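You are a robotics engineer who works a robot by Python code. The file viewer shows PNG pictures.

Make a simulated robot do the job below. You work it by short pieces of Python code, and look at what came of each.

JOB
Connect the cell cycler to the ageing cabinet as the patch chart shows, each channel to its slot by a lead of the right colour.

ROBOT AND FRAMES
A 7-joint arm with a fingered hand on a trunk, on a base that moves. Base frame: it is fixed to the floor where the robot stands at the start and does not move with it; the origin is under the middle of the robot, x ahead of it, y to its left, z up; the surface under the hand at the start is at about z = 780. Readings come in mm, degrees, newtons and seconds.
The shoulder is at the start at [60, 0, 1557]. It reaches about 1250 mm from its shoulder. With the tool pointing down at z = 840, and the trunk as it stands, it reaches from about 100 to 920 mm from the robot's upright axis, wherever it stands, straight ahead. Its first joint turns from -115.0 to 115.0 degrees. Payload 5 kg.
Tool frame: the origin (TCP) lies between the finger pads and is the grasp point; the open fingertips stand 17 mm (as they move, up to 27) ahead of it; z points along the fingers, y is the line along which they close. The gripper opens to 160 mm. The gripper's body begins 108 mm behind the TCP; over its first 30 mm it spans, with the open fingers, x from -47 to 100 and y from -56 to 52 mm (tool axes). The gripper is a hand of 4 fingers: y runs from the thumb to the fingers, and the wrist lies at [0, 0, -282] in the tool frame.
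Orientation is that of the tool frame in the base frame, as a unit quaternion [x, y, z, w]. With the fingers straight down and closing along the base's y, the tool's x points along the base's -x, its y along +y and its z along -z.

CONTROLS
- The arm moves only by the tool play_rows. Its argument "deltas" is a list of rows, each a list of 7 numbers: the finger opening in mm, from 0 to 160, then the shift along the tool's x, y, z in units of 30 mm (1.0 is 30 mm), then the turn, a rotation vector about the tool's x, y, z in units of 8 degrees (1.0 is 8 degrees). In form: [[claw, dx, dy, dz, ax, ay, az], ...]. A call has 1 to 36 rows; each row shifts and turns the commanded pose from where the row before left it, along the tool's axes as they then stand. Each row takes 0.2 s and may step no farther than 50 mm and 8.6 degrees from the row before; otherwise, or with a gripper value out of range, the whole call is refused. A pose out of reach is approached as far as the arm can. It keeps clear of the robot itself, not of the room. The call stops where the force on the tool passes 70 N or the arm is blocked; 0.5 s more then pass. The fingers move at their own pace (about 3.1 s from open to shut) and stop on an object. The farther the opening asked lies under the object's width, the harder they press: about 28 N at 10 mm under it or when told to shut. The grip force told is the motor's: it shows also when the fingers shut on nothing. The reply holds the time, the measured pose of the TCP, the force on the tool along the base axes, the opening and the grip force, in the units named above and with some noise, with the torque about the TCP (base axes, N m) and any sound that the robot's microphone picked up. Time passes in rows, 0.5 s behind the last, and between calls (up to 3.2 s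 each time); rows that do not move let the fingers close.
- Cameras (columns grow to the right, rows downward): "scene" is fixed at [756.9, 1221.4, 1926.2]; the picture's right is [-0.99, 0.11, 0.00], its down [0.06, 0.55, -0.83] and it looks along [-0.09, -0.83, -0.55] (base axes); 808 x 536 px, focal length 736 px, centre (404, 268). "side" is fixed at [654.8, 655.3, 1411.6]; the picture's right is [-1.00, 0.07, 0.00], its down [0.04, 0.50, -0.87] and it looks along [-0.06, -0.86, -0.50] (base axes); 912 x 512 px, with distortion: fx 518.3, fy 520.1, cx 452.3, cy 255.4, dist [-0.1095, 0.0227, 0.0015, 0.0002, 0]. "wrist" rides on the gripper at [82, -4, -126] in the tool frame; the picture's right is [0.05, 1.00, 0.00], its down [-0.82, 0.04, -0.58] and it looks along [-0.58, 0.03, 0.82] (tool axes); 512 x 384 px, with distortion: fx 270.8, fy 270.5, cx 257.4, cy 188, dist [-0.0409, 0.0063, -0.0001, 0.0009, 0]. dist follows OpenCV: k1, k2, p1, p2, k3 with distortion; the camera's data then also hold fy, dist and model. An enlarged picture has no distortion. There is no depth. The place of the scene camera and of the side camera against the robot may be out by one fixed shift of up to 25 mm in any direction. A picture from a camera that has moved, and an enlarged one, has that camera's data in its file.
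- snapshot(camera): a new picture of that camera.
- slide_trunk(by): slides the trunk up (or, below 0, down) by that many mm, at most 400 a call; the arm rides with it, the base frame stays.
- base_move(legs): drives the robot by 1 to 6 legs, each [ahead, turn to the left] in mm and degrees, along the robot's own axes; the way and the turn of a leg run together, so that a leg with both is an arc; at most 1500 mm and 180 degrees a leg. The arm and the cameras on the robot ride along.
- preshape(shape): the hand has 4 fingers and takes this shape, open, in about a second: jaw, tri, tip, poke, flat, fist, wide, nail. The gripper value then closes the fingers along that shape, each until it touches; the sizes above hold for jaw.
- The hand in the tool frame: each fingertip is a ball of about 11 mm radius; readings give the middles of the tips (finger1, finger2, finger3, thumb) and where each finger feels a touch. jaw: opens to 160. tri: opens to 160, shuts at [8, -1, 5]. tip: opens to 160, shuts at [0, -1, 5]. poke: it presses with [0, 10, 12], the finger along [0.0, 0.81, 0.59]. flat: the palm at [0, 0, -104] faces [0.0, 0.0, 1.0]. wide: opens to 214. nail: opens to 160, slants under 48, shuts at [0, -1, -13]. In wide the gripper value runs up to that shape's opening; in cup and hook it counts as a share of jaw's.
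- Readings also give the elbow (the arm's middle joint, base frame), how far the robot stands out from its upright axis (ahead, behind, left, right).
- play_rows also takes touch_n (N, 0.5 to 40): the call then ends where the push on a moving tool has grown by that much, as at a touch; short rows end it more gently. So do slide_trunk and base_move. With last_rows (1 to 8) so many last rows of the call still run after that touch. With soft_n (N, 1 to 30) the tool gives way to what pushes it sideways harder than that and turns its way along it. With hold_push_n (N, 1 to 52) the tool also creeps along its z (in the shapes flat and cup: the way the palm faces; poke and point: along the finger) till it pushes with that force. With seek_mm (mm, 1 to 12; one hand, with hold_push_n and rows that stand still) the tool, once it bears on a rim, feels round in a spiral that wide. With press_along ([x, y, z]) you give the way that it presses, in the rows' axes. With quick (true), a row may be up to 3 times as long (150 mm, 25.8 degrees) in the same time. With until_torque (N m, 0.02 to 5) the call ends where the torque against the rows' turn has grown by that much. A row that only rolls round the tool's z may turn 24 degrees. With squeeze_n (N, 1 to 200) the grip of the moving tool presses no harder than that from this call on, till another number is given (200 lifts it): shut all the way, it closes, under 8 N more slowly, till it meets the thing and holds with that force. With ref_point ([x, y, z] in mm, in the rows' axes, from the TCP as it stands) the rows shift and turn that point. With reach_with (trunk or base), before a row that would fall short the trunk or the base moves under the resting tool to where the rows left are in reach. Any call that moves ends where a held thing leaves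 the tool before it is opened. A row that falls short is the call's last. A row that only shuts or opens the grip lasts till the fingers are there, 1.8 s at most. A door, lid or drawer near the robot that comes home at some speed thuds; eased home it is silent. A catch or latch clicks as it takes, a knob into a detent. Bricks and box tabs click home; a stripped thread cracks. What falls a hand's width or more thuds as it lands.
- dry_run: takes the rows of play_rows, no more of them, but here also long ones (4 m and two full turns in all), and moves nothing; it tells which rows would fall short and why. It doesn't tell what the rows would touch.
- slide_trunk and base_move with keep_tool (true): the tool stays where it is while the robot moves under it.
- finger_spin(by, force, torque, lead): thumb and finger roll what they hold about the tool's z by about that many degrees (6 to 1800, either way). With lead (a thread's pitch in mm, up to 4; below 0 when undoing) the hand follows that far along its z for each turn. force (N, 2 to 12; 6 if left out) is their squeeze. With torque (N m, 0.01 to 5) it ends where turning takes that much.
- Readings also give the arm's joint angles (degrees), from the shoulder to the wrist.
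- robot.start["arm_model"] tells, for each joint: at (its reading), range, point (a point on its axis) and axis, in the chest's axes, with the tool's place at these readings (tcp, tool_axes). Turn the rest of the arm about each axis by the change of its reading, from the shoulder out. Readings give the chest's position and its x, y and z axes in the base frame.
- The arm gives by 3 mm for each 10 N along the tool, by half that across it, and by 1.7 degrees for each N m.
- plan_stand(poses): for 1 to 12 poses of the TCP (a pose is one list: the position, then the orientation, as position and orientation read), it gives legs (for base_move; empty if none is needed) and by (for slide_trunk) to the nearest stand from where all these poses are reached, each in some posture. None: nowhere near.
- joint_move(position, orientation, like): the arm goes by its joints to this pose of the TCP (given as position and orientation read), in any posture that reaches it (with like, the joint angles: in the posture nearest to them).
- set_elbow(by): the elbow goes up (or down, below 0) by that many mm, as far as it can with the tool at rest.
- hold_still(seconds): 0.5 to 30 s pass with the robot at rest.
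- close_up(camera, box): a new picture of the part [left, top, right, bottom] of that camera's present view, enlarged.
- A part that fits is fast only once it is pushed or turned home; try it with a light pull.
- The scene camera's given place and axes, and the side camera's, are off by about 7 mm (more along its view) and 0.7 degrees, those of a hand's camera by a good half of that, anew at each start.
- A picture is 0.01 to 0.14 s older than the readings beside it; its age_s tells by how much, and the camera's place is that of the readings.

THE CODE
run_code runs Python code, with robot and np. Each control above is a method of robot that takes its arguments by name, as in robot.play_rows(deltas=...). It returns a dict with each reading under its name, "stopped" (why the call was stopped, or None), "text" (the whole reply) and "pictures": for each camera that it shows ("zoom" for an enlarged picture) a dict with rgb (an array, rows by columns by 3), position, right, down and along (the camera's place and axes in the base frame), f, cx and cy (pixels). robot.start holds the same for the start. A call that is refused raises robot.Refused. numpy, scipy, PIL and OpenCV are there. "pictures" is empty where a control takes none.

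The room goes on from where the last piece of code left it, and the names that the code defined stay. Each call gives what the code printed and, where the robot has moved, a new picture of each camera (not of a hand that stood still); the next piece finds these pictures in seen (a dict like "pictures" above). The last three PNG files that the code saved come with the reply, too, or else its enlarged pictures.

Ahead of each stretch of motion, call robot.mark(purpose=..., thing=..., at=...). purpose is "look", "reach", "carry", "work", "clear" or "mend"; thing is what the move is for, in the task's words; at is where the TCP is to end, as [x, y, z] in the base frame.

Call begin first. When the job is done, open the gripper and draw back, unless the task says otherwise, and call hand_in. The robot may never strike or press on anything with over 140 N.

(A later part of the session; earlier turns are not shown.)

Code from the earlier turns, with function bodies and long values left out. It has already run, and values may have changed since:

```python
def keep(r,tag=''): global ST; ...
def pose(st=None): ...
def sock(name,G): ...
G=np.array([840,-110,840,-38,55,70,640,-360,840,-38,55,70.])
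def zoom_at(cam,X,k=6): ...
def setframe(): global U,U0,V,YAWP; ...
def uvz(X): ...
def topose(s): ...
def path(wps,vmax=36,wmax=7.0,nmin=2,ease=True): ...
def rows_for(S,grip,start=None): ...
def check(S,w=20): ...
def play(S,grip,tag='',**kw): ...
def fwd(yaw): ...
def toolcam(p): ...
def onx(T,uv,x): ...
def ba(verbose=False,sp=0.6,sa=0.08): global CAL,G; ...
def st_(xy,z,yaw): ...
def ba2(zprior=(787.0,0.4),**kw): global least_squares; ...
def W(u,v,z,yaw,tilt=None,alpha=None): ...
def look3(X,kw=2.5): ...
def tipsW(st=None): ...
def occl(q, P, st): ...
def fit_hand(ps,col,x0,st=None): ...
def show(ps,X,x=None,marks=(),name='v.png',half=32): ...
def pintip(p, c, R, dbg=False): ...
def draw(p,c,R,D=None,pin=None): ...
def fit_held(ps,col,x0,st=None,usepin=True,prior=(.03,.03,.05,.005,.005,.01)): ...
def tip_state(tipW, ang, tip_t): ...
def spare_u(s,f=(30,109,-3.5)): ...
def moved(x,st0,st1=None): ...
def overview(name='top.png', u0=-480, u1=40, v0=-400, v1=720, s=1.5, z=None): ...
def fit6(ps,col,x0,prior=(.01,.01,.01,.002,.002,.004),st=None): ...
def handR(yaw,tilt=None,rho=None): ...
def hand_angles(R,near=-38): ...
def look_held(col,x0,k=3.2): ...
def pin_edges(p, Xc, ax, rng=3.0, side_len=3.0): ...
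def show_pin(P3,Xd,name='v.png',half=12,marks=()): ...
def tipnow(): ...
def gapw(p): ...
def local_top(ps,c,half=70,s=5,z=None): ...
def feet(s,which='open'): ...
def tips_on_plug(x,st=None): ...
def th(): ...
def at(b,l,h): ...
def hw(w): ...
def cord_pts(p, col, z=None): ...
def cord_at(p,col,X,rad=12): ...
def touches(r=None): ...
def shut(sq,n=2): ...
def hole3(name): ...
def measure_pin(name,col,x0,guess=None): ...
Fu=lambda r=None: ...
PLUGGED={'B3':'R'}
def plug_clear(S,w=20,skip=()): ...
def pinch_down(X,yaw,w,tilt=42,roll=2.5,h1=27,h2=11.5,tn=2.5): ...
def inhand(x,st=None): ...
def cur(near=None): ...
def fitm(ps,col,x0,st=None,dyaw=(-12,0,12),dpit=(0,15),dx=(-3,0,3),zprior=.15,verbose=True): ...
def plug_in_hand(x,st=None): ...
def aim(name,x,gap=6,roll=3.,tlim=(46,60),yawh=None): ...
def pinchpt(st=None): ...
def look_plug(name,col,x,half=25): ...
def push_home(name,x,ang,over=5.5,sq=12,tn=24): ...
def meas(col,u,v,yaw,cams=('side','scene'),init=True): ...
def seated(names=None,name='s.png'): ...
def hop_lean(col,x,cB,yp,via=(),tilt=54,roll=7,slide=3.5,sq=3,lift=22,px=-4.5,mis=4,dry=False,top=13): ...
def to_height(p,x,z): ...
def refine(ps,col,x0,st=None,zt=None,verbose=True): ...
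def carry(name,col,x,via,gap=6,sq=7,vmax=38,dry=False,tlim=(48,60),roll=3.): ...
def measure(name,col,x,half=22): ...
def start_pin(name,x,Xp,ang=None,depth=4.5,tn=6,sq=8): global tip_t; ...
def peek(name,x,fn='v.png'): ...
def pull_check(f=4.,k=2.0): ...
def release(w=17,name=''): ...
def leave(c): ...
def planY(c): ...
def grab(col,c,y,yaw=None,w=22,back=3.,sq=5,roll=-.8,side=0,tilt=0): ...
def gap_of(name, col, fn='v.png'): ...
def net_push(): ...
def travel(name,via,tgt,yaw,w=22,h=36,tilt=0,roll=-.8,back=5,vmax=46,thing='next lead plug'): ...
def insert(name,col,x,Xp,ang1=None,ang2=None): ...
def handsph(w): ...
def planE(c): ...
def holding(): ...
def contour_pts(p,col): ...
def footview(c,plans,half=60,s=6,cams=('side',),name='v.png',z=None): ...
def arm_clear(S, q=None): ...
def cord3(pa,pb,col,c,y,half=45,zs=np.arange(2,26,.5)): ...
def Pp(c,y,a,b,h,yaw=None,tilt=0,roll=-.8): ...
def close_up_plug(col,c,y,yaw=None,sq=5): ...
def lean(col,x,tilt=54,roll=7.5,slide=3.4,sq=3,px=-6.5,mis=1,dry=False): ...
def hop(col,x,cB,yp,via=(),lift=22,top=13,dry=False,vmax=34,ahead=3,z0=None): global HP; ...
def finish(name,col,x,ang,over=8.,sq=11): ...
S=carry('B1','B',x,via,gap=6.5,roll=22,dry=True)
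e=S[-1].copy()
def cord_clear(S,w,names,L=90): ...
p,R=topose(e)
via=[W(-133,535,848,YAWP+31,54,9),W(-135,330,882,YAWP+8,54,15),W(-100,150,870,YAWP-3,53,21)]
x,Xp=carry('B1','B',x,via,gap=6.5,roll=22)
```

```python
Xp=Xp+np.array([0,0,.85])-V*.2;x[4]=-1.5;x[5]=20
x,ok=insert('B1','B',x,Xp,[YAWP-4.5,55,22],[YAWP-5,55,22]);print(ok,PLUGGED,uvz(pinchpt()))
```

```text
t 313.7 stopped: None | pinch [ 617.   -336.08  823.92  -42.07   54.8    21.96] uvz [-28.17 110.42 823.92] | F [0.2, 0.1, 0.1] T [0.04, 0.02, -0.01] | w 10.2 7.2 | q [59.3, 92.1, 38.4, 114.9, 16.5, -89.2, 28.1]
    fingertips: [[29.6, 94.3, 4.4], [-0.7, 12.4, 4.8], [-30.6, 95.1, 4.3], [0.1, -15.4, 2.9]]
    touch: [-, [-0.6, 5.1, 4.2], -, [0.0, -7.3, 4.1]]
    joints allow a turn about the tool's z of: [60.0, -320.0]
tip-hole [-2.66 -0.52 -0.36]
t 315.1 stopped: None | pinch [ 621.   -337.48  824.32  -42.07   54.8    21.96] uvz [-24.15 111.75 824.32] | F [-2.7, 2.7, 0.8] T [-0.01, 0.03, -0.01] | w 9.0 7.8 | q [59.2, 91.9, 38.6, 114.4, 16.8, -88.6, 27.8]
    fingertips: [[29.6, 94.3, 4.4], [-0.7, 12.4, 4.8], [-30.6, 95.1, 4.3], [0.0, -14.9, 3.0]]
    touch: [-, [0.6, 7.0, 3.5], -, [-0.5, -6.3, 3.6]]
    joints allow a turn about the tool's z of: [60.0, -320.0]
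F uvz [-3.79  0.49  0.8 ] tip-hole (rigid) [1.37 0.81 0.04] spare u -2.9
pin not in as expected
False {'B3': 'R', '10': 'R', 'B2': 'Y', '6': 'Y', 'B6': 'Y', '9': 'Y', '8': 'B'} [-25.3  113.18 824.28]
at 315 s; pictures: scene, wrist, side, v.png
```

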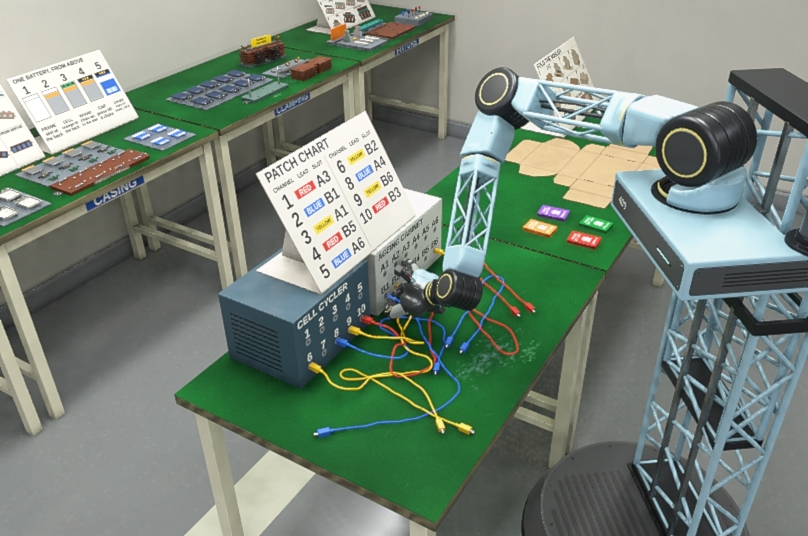

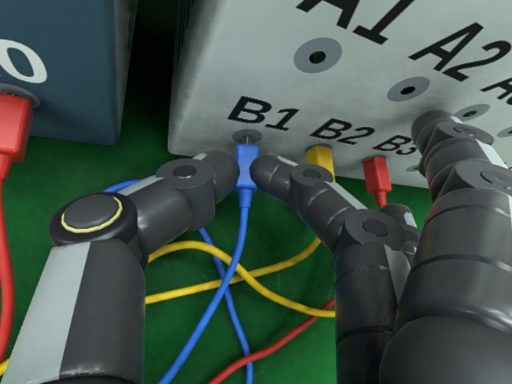

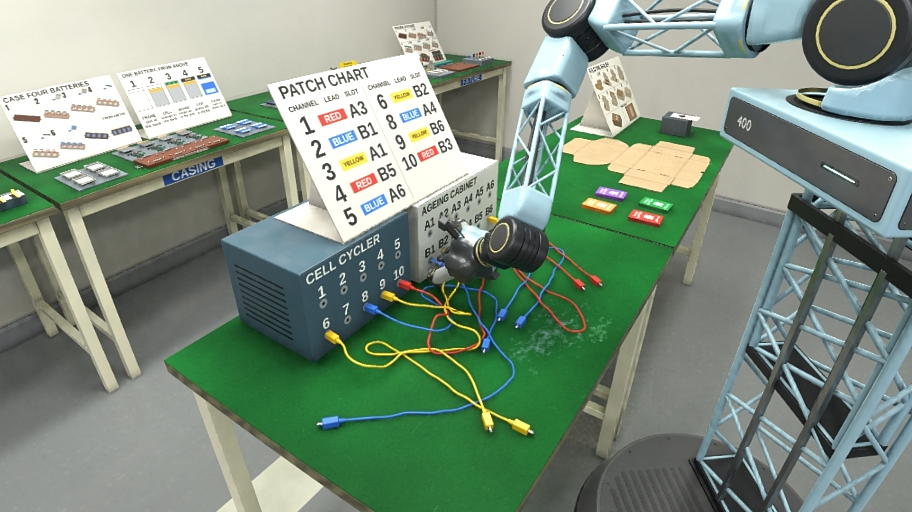

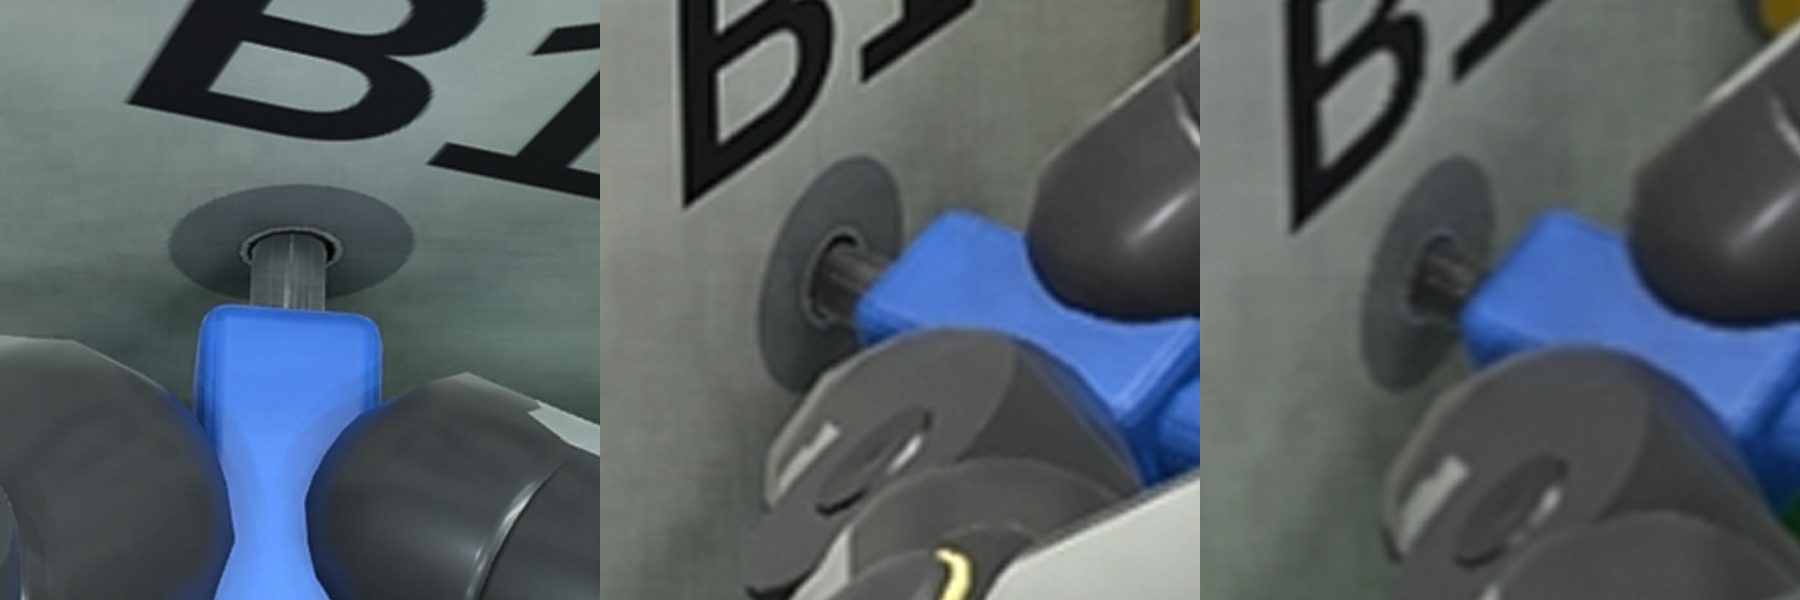

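```python
ok=finish('B1','B',x,[YAWP-5.5,55,22],over=7.5);print(ok,PLUGGED,uvz(pinchpt()),uvz(tipsW()))
```

```text
side [ 0.   -1.44 -0.31] go 14.7
t 316.6 stopped: None | pinch [ 628.04 -342.45  824.75  -43.67   55.33   21.79] uvz [-15.54 112.11 824.75] | F [-14.1, 14.2, -2.3] T [-0.11, -0.3, -0.59] | w 8.6 10.6 | q [59.2, 92.5, 39.4, 113.0, 17.4, -89.0, 27.7]
    fingertips: [[29.8, 96.2, 3.9], [-0.7, 12.4, 4.8], [-30.6, 95.1, 4.3], [0.6, -13.9, 2.1]]
    touch: [[36.2, 101.4, 10.9], [0.5, 6.9, 5.0], -, [2.4, -8.8, 7.4]]
    joints allow a turn about the tool's z of: [60.0, -330.0]
    heard: snap
F uvz [-19.84   2.64  -2.3 ]
net 13.9
t 317.3 stopped: None | pinch [ 624.98 -342.14  824.08  -43.19   55.63   21.93] uvz [-18.16 110.49 824.08] | F [3.9, -2.3, -0.8] T [0.0, -0.04, -0.04] | w 6.6 11.1 | q [59.3, 92.3, 39.0, 113.7, 16.8, -89.2, 27.9]
    fingertips: [[30.3, 94.9, 4.0], [-0.7, 12.4, 4.8], [-30.6, 95.1, 4.3], [0.0, -14.3, 4.7]]
    touch: [[36.4, 93.5, 12.1], [0.4, 6.9, 5.3], -, [0.2, -5.8, 4.0]]
    joints allow a turn about the tool's z of: [60.0, -320.0]
pull 13.4 F uvz [ 4.49  0.56 -0.8 ] hand moved [-2.6 -1.6 -0.7] k 1.82
True {'B3': 'R', '10': 'R', 'B2': 'Y', '6': 'Y', 'B6': 'Y', '9': 'Y', '8': 'B', 'B1': 'B'} [-18.64 111.41 823.69] [[ -9.72  30.86 883.35]
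 [-20.01  98.98 828.38]
 [-45.54  15.23 836.64]
 [-17.27 123.83 819.  ]]
at 317 s; pictures: scene, wrist, side, m.png, v.png
```

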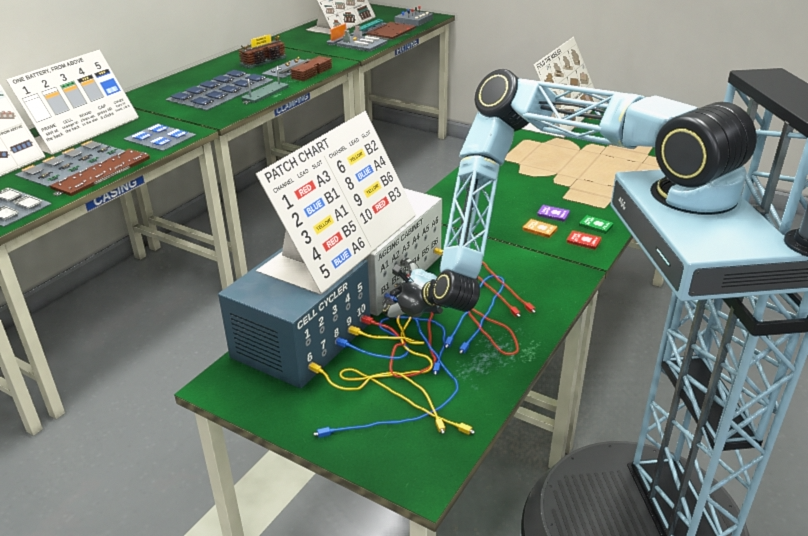

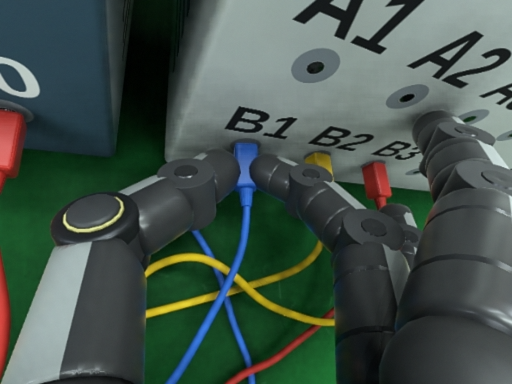

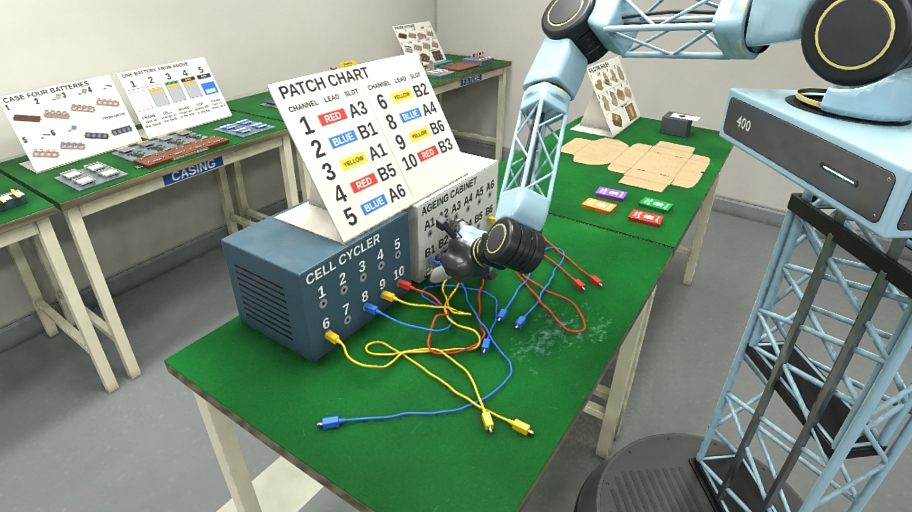

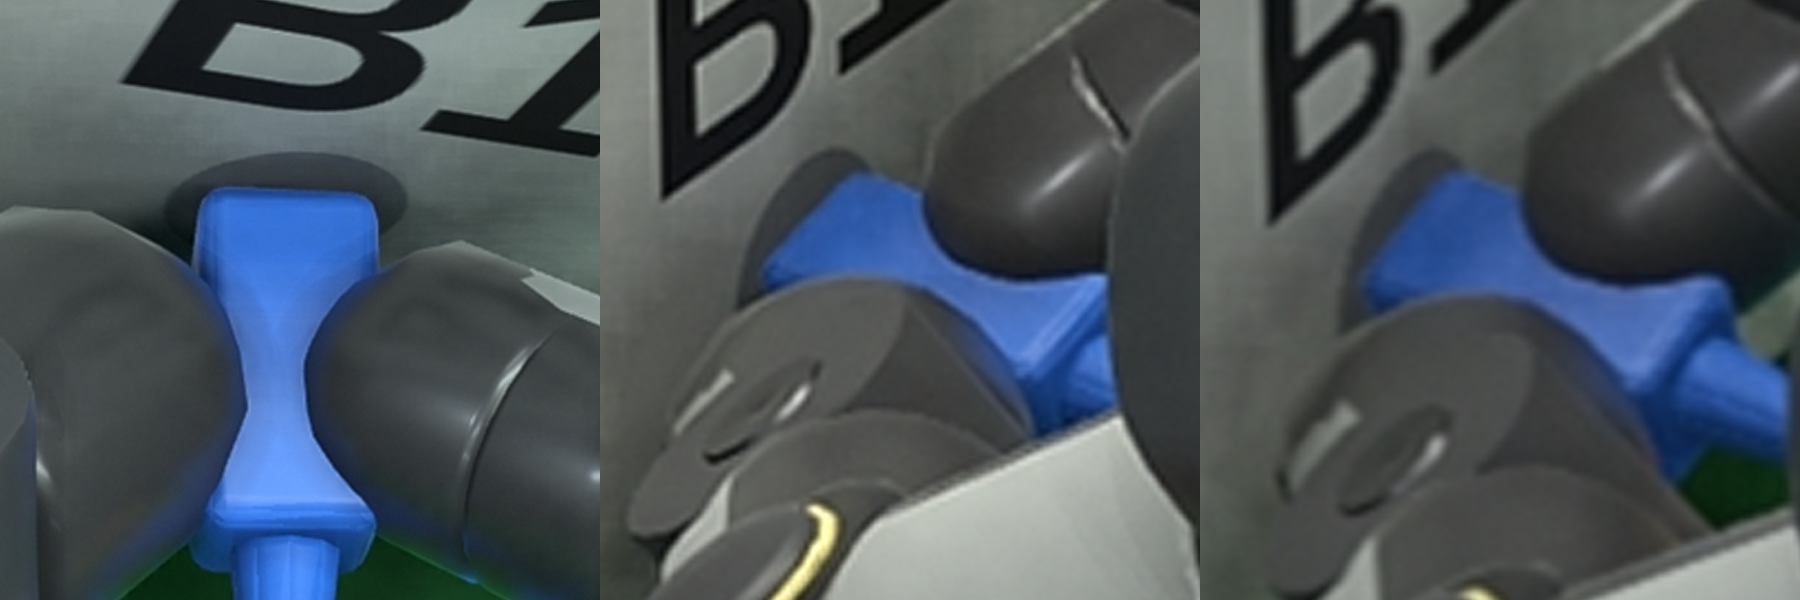

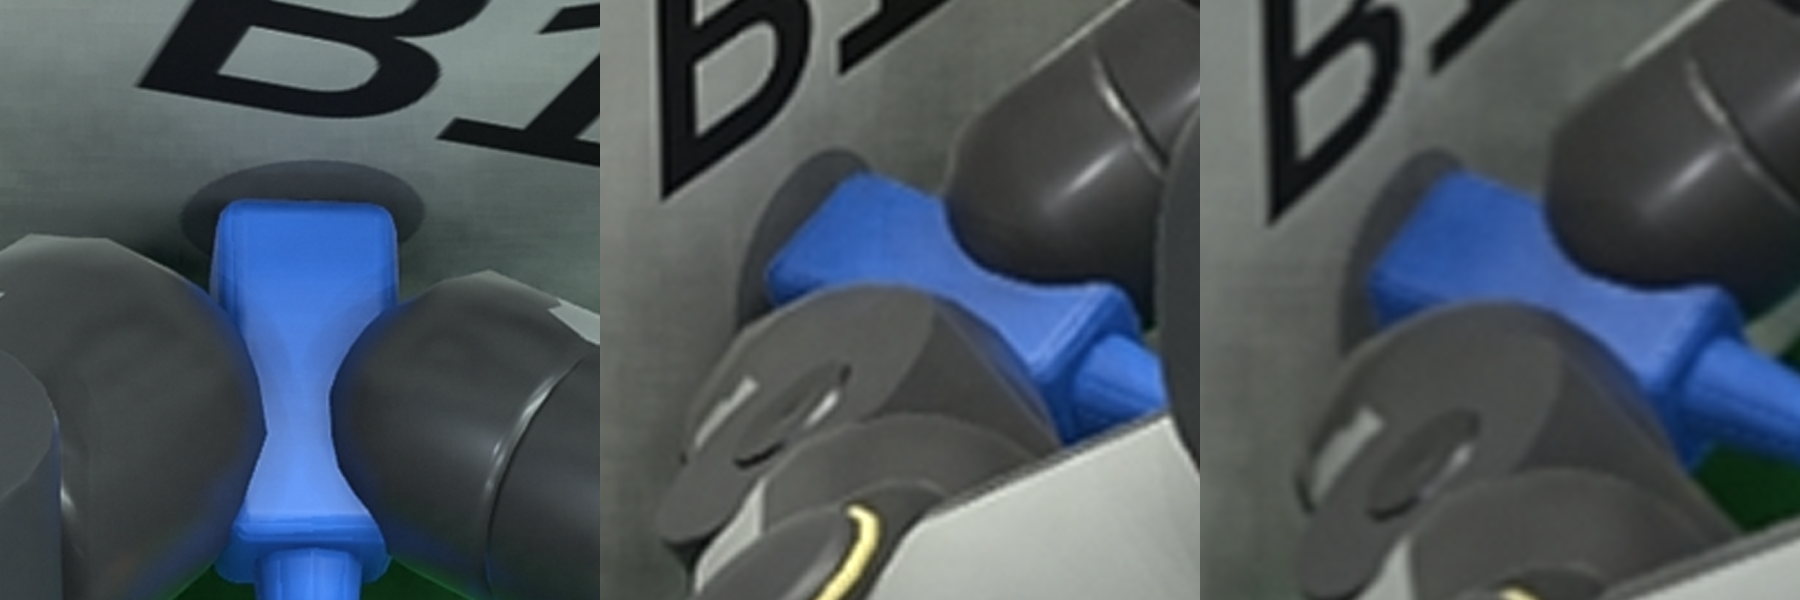

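```python
H=sock('10',G);a=uvz(H);ang=[YAWP-6,46,12]
sE=W(-45,a[1]-.5,a[2]+9.5,*ang)
def plan10(c): return path([c,leave(c),W(-55,165,868,YAWP-6,50,17),W(-52,a[1]-3,852,YAWP-6,47,13),sE],vmax=34)
S=plan10(cur());print(len(S),check(S,21),cord_clear(S,21,['B1','B2','B3','9']),cord_clear(S,20,['B1','B2','B3','9']))
e=sE.copy();e[:3]+=U*12;print(check([e]),cord_clear([e],20,['B1','B2','B3','9']))
t=robot.dry_run(deltas=rows_for(S,19))['text'];assert 'every row' in t
release(19,'B1');S=plan10(cur())
robot.mark(purpose='mend',thing='red plug in socket 10',at=topose(sE)[0].tolist())
r=play(S,np.r_[19,19,19,np.zeros(len(S)-3)],'reach',squeeze_n=20);print(uvz(tipsW()),uvz(pinchpt()))
ps=[zoom_at('wrist',H-24*U,3.2),zoom_at('side',H-24*U),zoom_at('scene',H-24*U)];show(ps,H-24*U,np.r_[H-15*U,YAWP+2,0,6],marks=[pinchpt()],half=34)
```

```text
8 [ 8.2  56.21 31.89] [ 0. 14. 34. 48. 52. 31. 15.  8.] [-4. 12. 33. 48. 46. 33. 17. 11.]
[10.85 64.4  35.  ] [8.]
t 319.0 stopped: None | pinch [ 624.77 -342.13  823.86  -42.95   55.38   22.14] uvz [-18.32 110.37 823.86] | F [1.2, 1.1, -1.2] T [0.0, 0.0, -0.02] | w 19.9 0.0 | q [59.3, 92.2, 38.9, 113.7, 16.8, -88.9, 27.7]
    fingertips: [[29.6, 122.7, -12.3], [-0.8, 18.7, 5.9], [-30.0, 122.1, -12.8], [0.2, -21.7, 4.0]]
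    joints allow a turn about the tool's z of: [60.0, -320.0]
t 321.1 stopped: None | pinch [ 671.08 -240.12  832.96  -43.77   45.86   11.89] uvz [-43.91 219.43 832.96] | F [0.2, 0.2, 0.3] T [0.01, 0.01, -0.02] | w 0.0 20.0 | q [56.3, 94.7, 50.2, 113.4, 27.9, -86.5, 27.9]
    fingertips: [[29.4, 122.5, -13.2], [-0.2, 8.1, 6.8], [-29.9, 120.0, -9.7], [-0.5, -10.8, 4.1]]
    joints allow a turn about the tool's z of: [40.0, -360.0]
[[-48.79 106.42 891.39]
 [-43.79 211.19 833.4 ]
 [-88.08 103.79 846.85]
 [-43.9  230.14 831.13]] [-43.84 220.66 832.26]
at 321 s; pictures: scene, wrist, side, v.png
```

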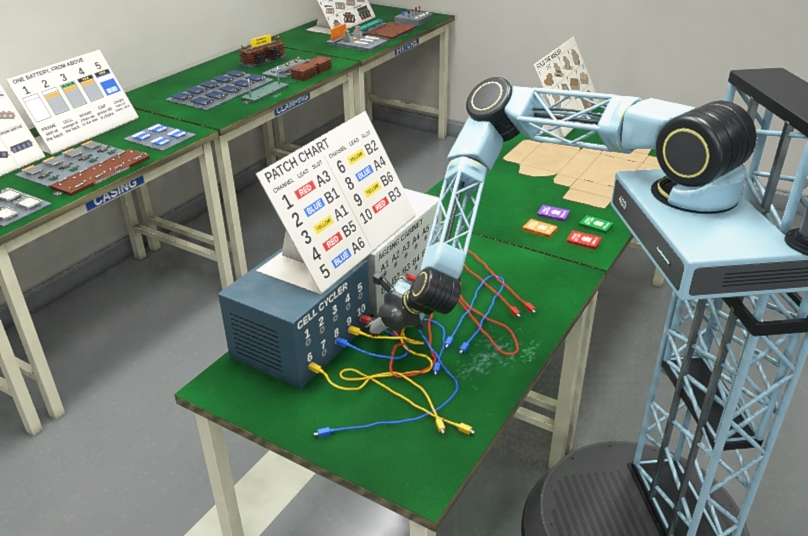

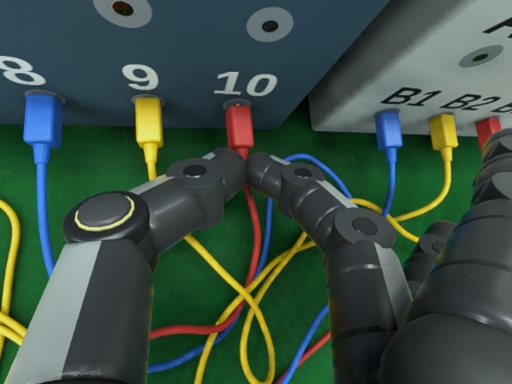

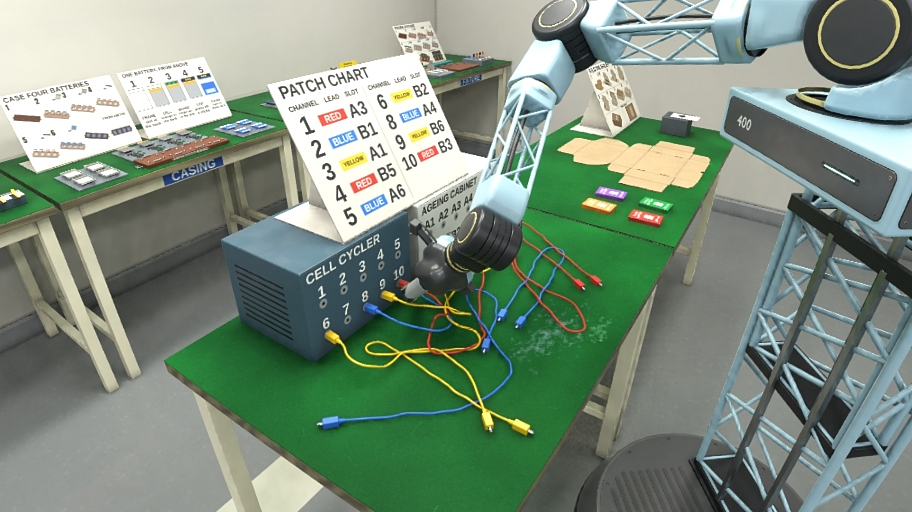

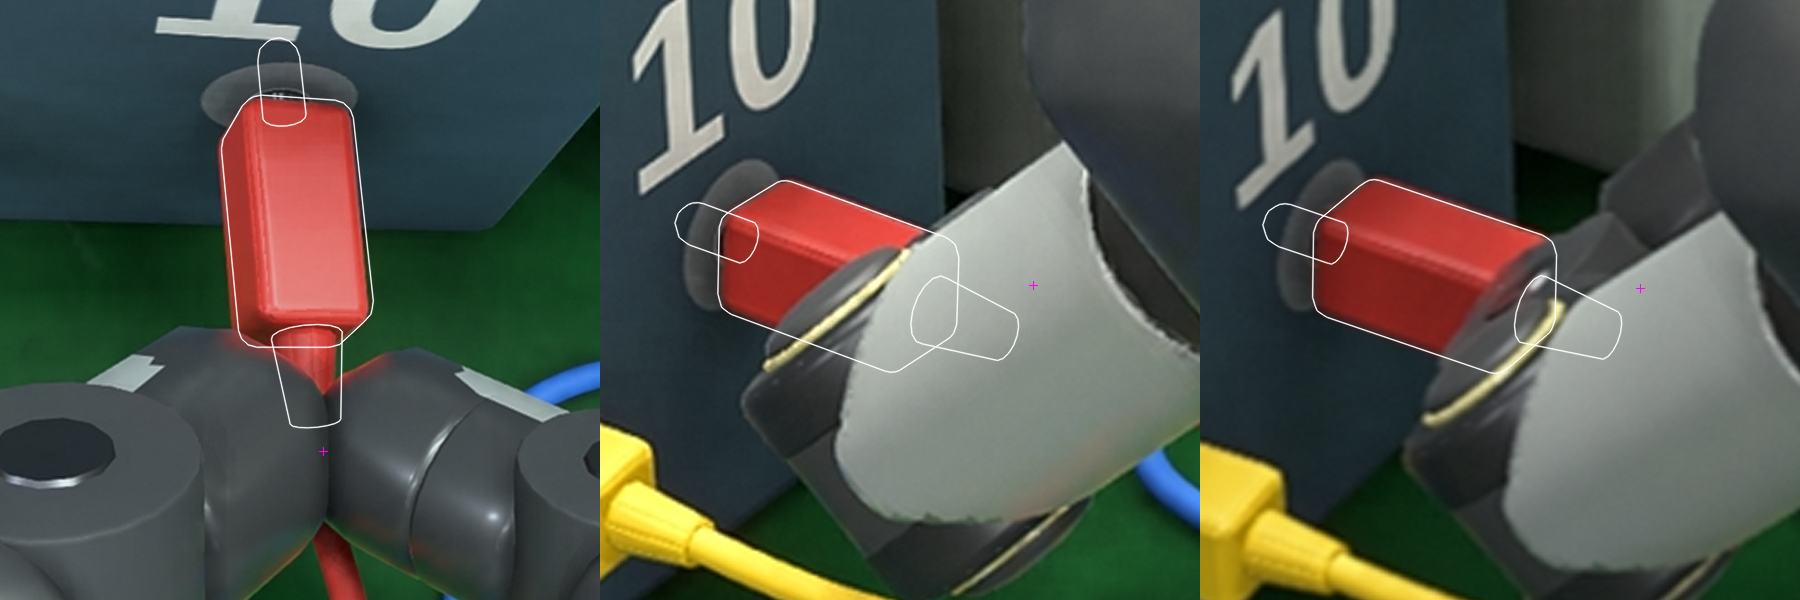

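```python
c=cur();robot.mark(purpose='work',thing='red plug into socket 10',at=(pose()[0]+U*11).tolist())
S=np.array([c+np.r_[U*d+[0,0,z],0,0,0] for d,z in ((3.5,-1.2),(7,-1.6),(10.5,-1.8),(14,-2),(17,-2.2))])
r=play(S,0,'push',touch_n=18,squeeze_n=22);print('F uvz',Fu(),uvz(pinchpt()))
ps=[zoom_at('wrist',H-16*U,3.6),zoom_at('side',H-16*U),zoom_at('scene',H-16*U)];show(ps,H-16*U,np.r_[H-13.1*U,YAWP,0,6],half=26)
```

```text
t 322.6 stopped: None | pinch [ 682.48 -248.32  831.96  -43.77   45.86   11.89] uvz [-29.88 219.9  831.96] | F [-2.7, 2.2, 5.8] T [0.01, 0.07, 0.0] | w 0.0 21.5 | q [56.1, 94.4, 50.4, 111.5, 28.4, -84.8, 27.0]
    fingertips: [[30.3, 95.2, 4.6], [-0.2, 5.3, 5.5], [-29.9, 96.2, 3.8], [0.8, -8.3, 2.0]]
    joints allow a turn about the tool's z of: [40.0, -360.0]
F uvz [-3.48  0.09  5.8 ] [-30.52 221.69 832.85]
at 323 s; pictures: scene, wrist, side, v.png
```

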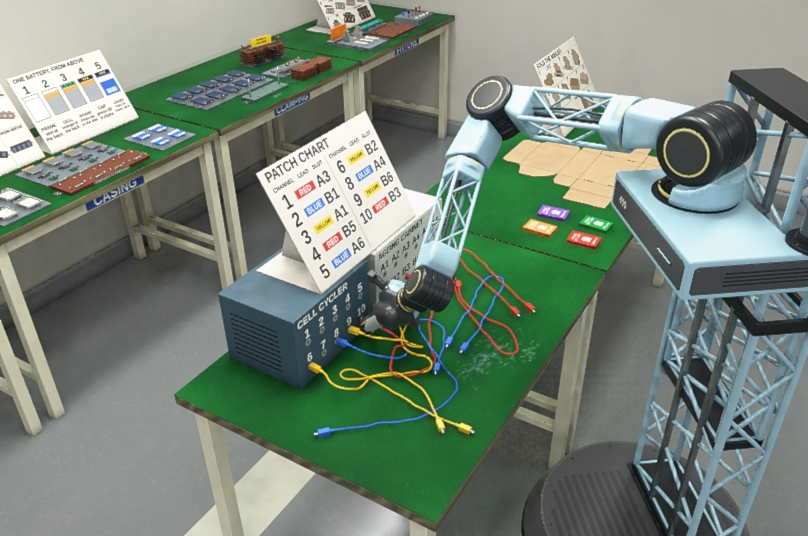

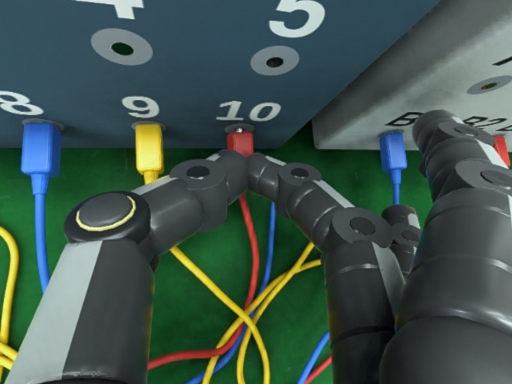

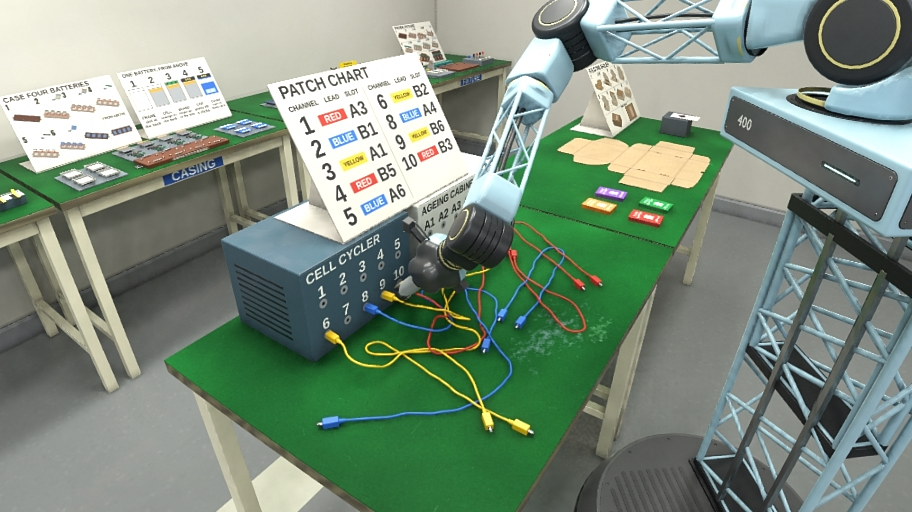

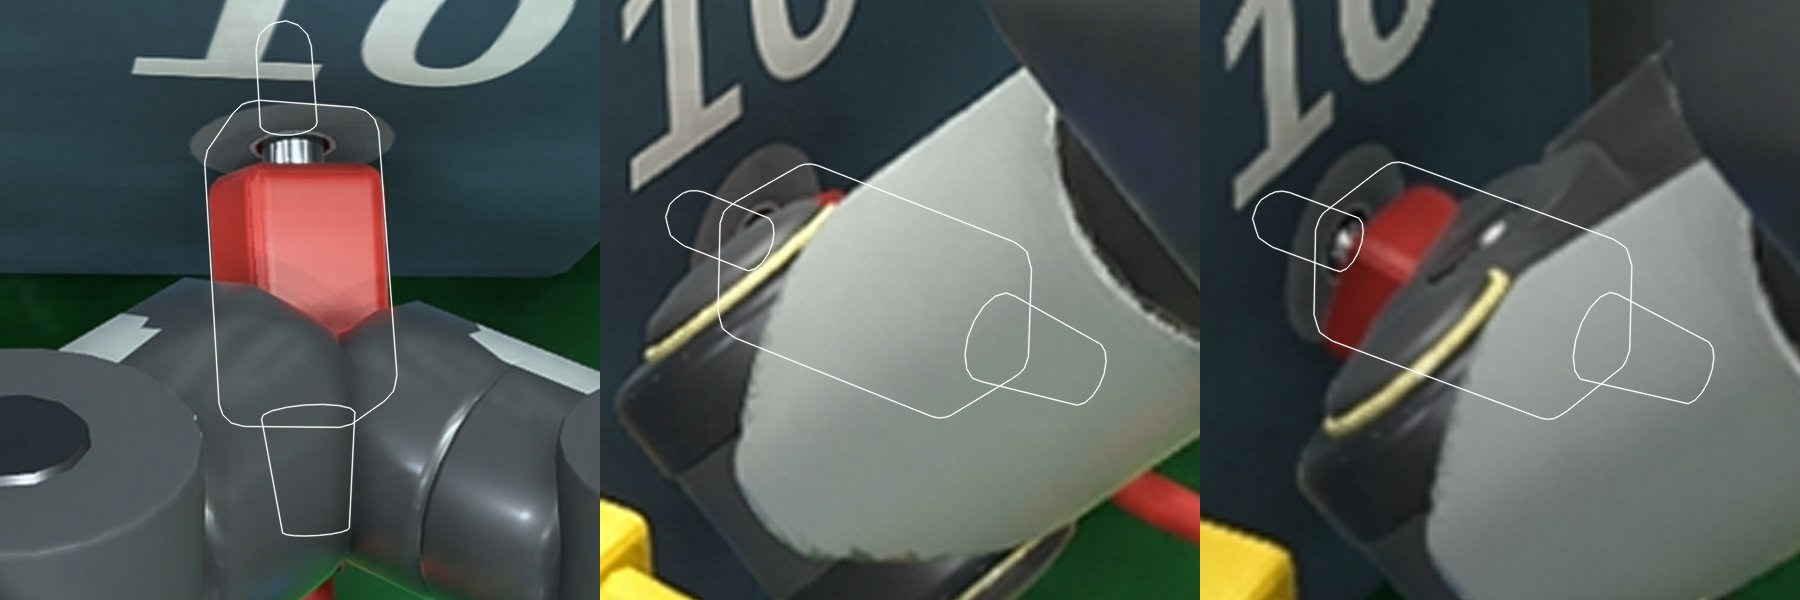

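```python
c=cur();s=c.copy();s[:3]+=np.array([0,0,4.5])-U*1.5
robot.mark(purpose='mend',thing='red plug in socket 10',at=topose(s)[0].tolist())
r=play(np.array([s,s]),[0,18],'open',squeeze_n=8);print(Fu(),uvz(pinchpt()))
ps=[zoom_at('wrist',H-16*U,3.6),zoom_at('side',H-16*U),zoom_at('scene',H-16*U)]
x=fitm(ps,'R',np.r_[H-16.5*U-[0,0,1.5],YAWP+2,6,3],ST,dyaw=(-3,3),dpit=(-5,5),dx=(-1,1),zprior=.03)
show(ps,H-16*U,x,half=26)
```

```text
t 324.1 stopped: None | pinch [ 683.08 -248.72  834.76  -43.77   45.86   11.89] uvz [-29.16 219.94 834.76] | F [-0.5, 0.2, -0.2] T [0.03, 0.01, -0.01] | w 17.7 0.0 | q [56.5, 94.4, 50.9, 112.0, 28.4, -85.0, 26.5]
    fingertips: [[30.4, 123.8, -12.2], [1.0, 18.6, 6.5], [-30.0, 121.7, -12.1], [0.0, -21.5, 4.6]]
    joints allow a turn about the tool's z of: [40.0, -360.0]
[-0.52 -0.15 -0.2 ] [-28.41 221.31 834.57]
fit [-14.74 220.49 820.77] above flat 33.7 yaw,pitch,roll [1.7 7.4 8.8] inliers 281 [331, 101, 95]
at 324 s; pictures: scene, wrist, side, v.png
```

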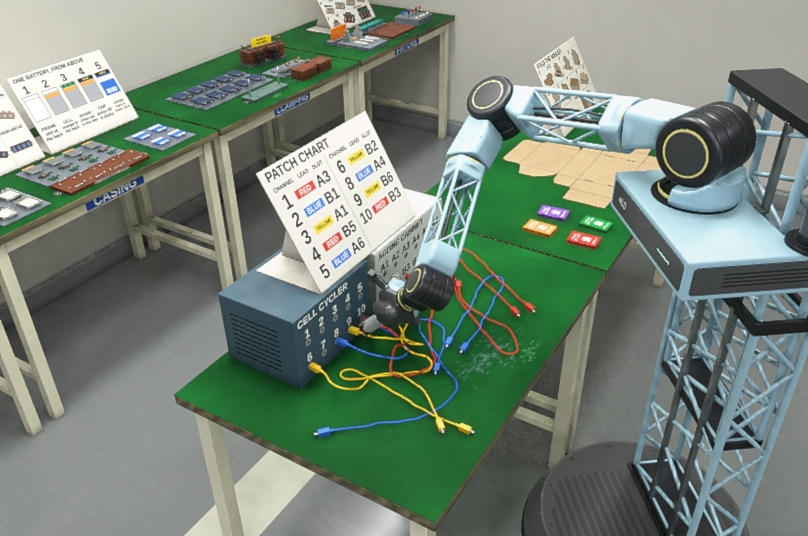

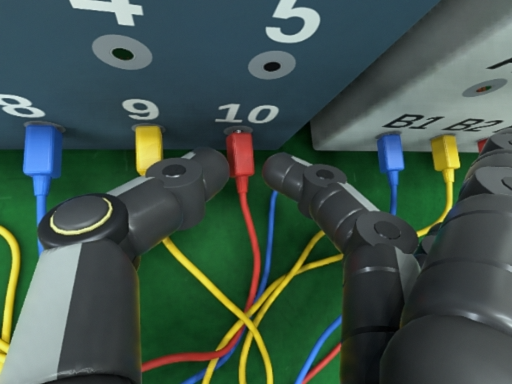

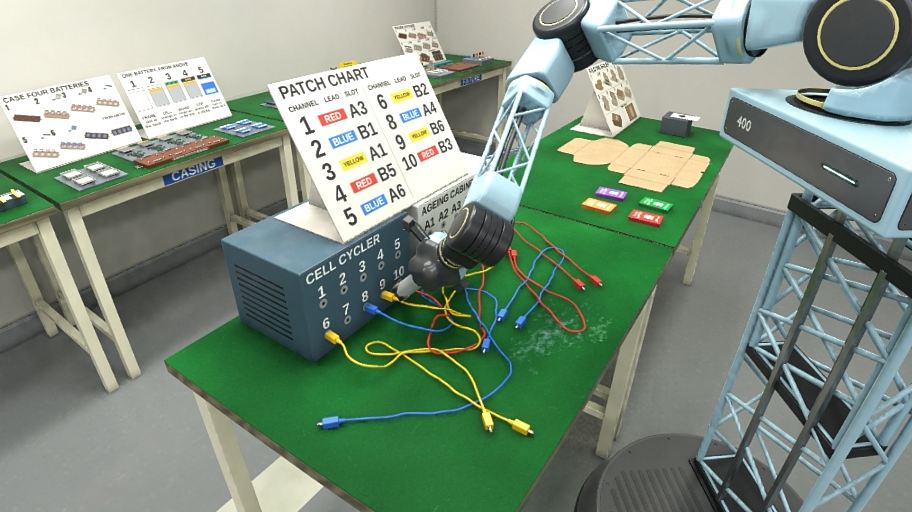

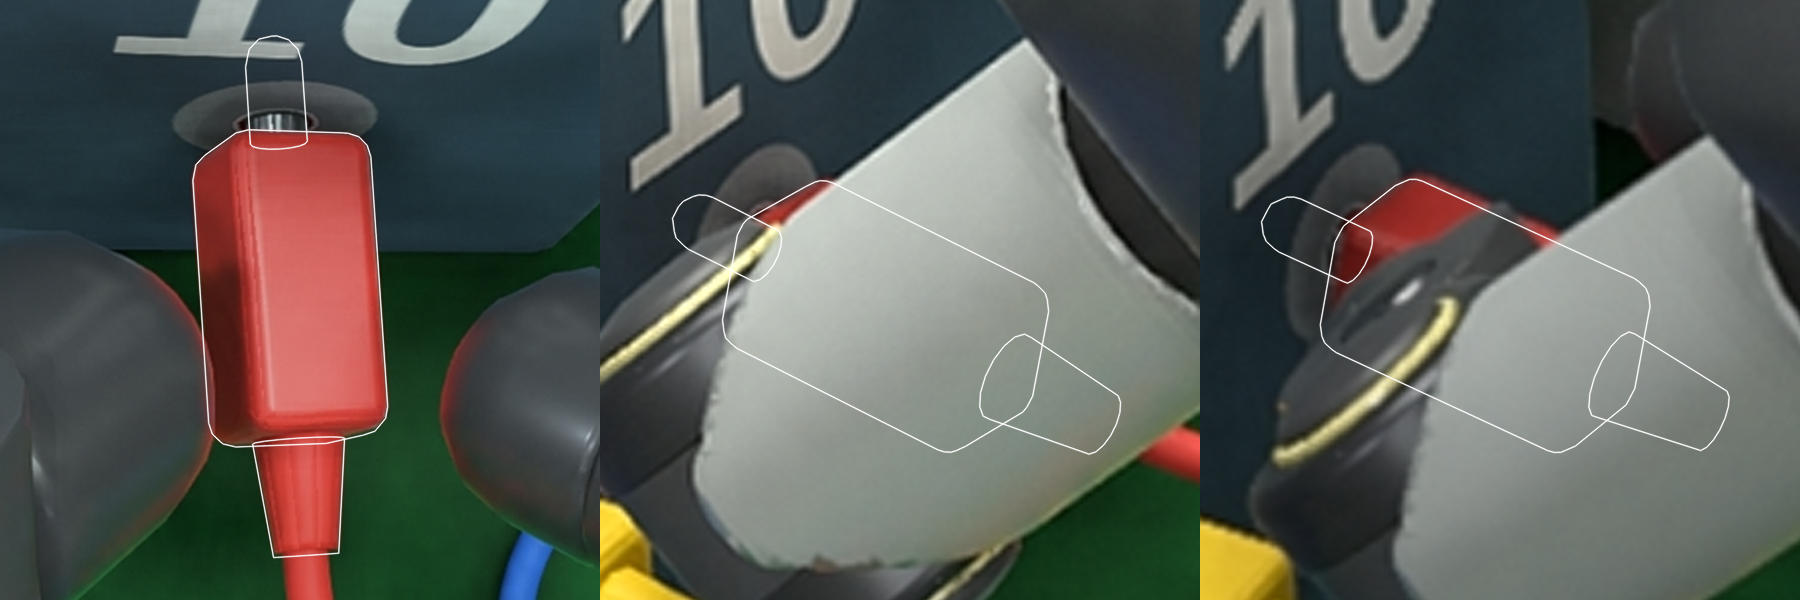

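```python
c=cur();P=uvz(pinchpt());tgt=np.array([-23.5,220.6,824.0]);d=tgt-P
s=c.copy();s[:3]+=U*d[0]+V*d[1]+np.array([0,0,d[2]]);s[4]=45;s[5]=10.5
print(cord_clear([s],18.5,['9']),cord_clear([s],21,['B1']))
r=play(np.array([c+(s-c)*f for f in (.4,.8,1)]),18,'down',touch_n=3);print(Fu(),uvz(pinchpt()))
if not r['stopped']:
    r=shut(10,2);print(holding(),Fu(),uvz(pinchpt()))
gap_of('10','R')
```

```text
[0.] [11.]
t 325.2 stopped: None | pinch [ 686.29 -253.41  823.17  -43.43   44.69   10.67] uvz [-23.75 218.19 823.17] | F [-0.1, -0.2, -0.6] T [0.01, -0.03, 0.03] | w 17.7 0.1 | q [57.1, 94.9, 50.6, 110.9, 28.1, -82.7, 26.5]
    fingertips: [[30.4, 123.8, -12.2], [1.0, 18.6, 6.5], [-30.1, 117.9, -9.3], [0.0, -21.5, 4.6]]
    joints allow a turn about the tool's z of: [40.0, -360.0]
[ 0.04 -0.22 -0.6 ] [-23.01 219.56 823.  ]
t 326.7 stopped: None | pinch [ 686.79 -253.21  823.57  -43.43   44.69   10.67] uvz [-23.48 218.65 823.57] | F [1.1, -0.7, 0.0] T [0.0, 0.04, -0.04] | w 10.8 9.7 | q [57.1, 94.9, 50.7, 110.9, 28.1, -82.8, 26.5]
    mean force: [0.31, -0.14, 0.3]
    fingertips: [[30.4, 104.9, -0.3], [-0.2, 14.3, 5.5], [-29.7, 106.7, -0.9], [-0.3, -16.9, 3.7]]
    touch: [-, [1.1, 7.0, 5.6], -, [-2.5, -7.8, 7.2]]
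    joints allow a turn about the tool's z of: [40.0, -360.0]
   tip heights [87.25 45.29 46.47 40.7 ]
True [1.3  0.12 0.  ] [-23.94 220.03 823.57]
at 327 s; pictures: scene, wrist, side, v.png
```

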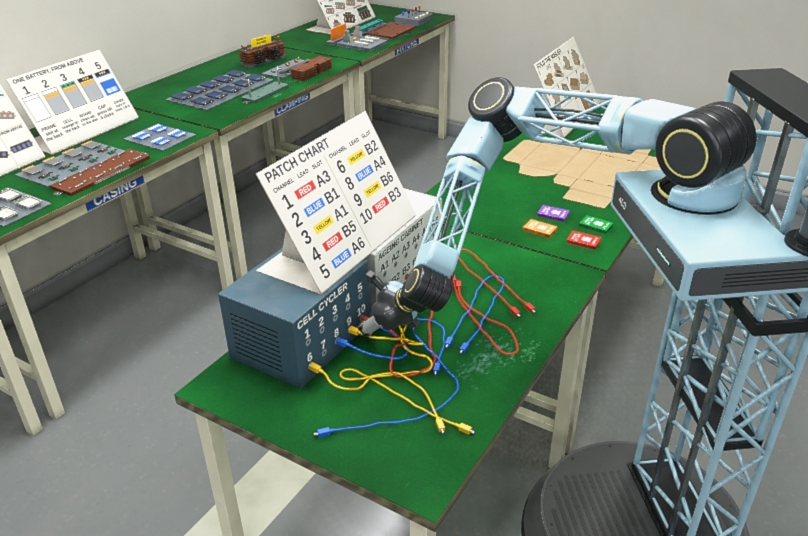

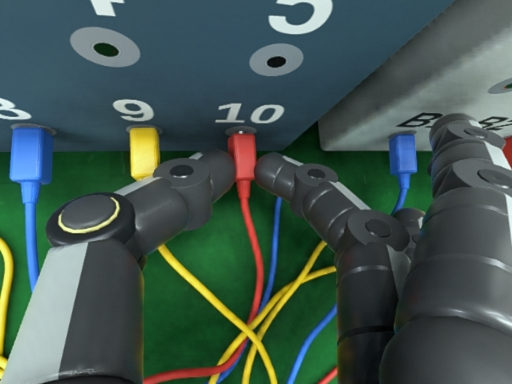

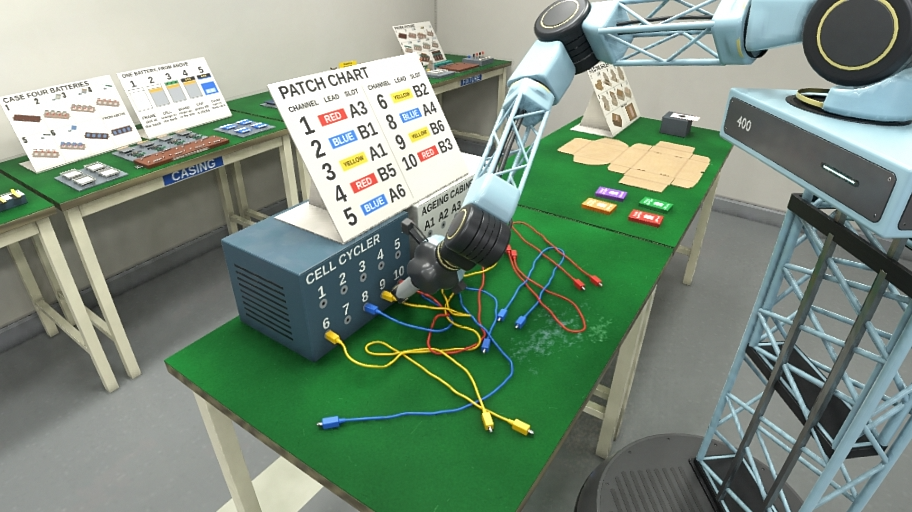

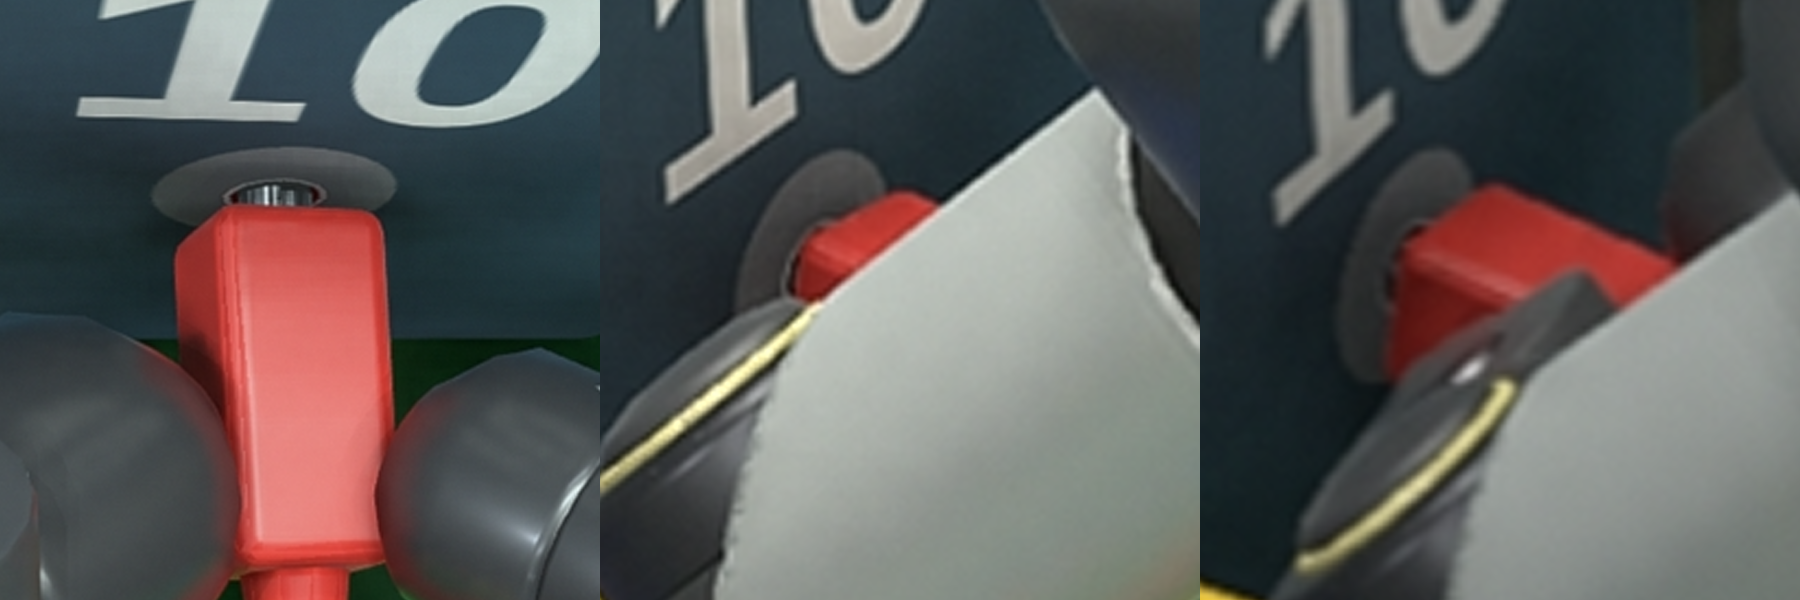

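```python
c=cur();robot.mark(purpose='work',thing='red plug into socket 10',at=(pose()[0]+U*3+[0,0,3]).tolist())
S=np.array([c+np.r_[U*d+V*v+[0,0,z],0,t,0] for d,v,z,t in ((1,.3,2,-.5),(3.5,.5,3,-1),(6.5,.5,3.2,-1),(9,.5,3.2,-1),(11.3,.5,3.2,-1))])
r=play(S,0,'push',touch_n=24,squeeze_n=12);print('F uvz',Fu(),'net',net_push(),uvz(pinchpt()));snap='snap' in r['text']
gap_of('10','R','m.png')
if snap and net_push()>11.5:
    f=pull_check(4.,1.78);gap_of('10','R')
```

```text
t 328.1 stopped: None | pinch [ 690.7  -254.28  827.39  -43.87   43.44   10.56] uvz [-19.73 220.2  827.39] | F [-13.8, 9.9, -0.5] T [-0.01, -0.07, -0.39] | w 9.9 12.0 | q [57.2, 94.4, 51.5, 110.3, 30.0, -81.6, 25.7]
    fingertips: [[29.6, 95.6, 3.8], [-0.2, 14.0, 5.9], [-29.5, 94.4, 5.4], [-0.3, -16.9, 3.7]]
    touch: [[36.4, 96.6, 10.0], [-0.6, 7.3, 4.6], -, [-0.9, -7.0, 6.2]]
    joints allow a turn about the tool's z of: [40.0, -360.0]
F uvz [-16.97  -0.58  -0.5 ] net 13.1843712272456 [-20.03 221.68 827.24]
at 328 s; pictures: scene, wrist, side, m.png
```

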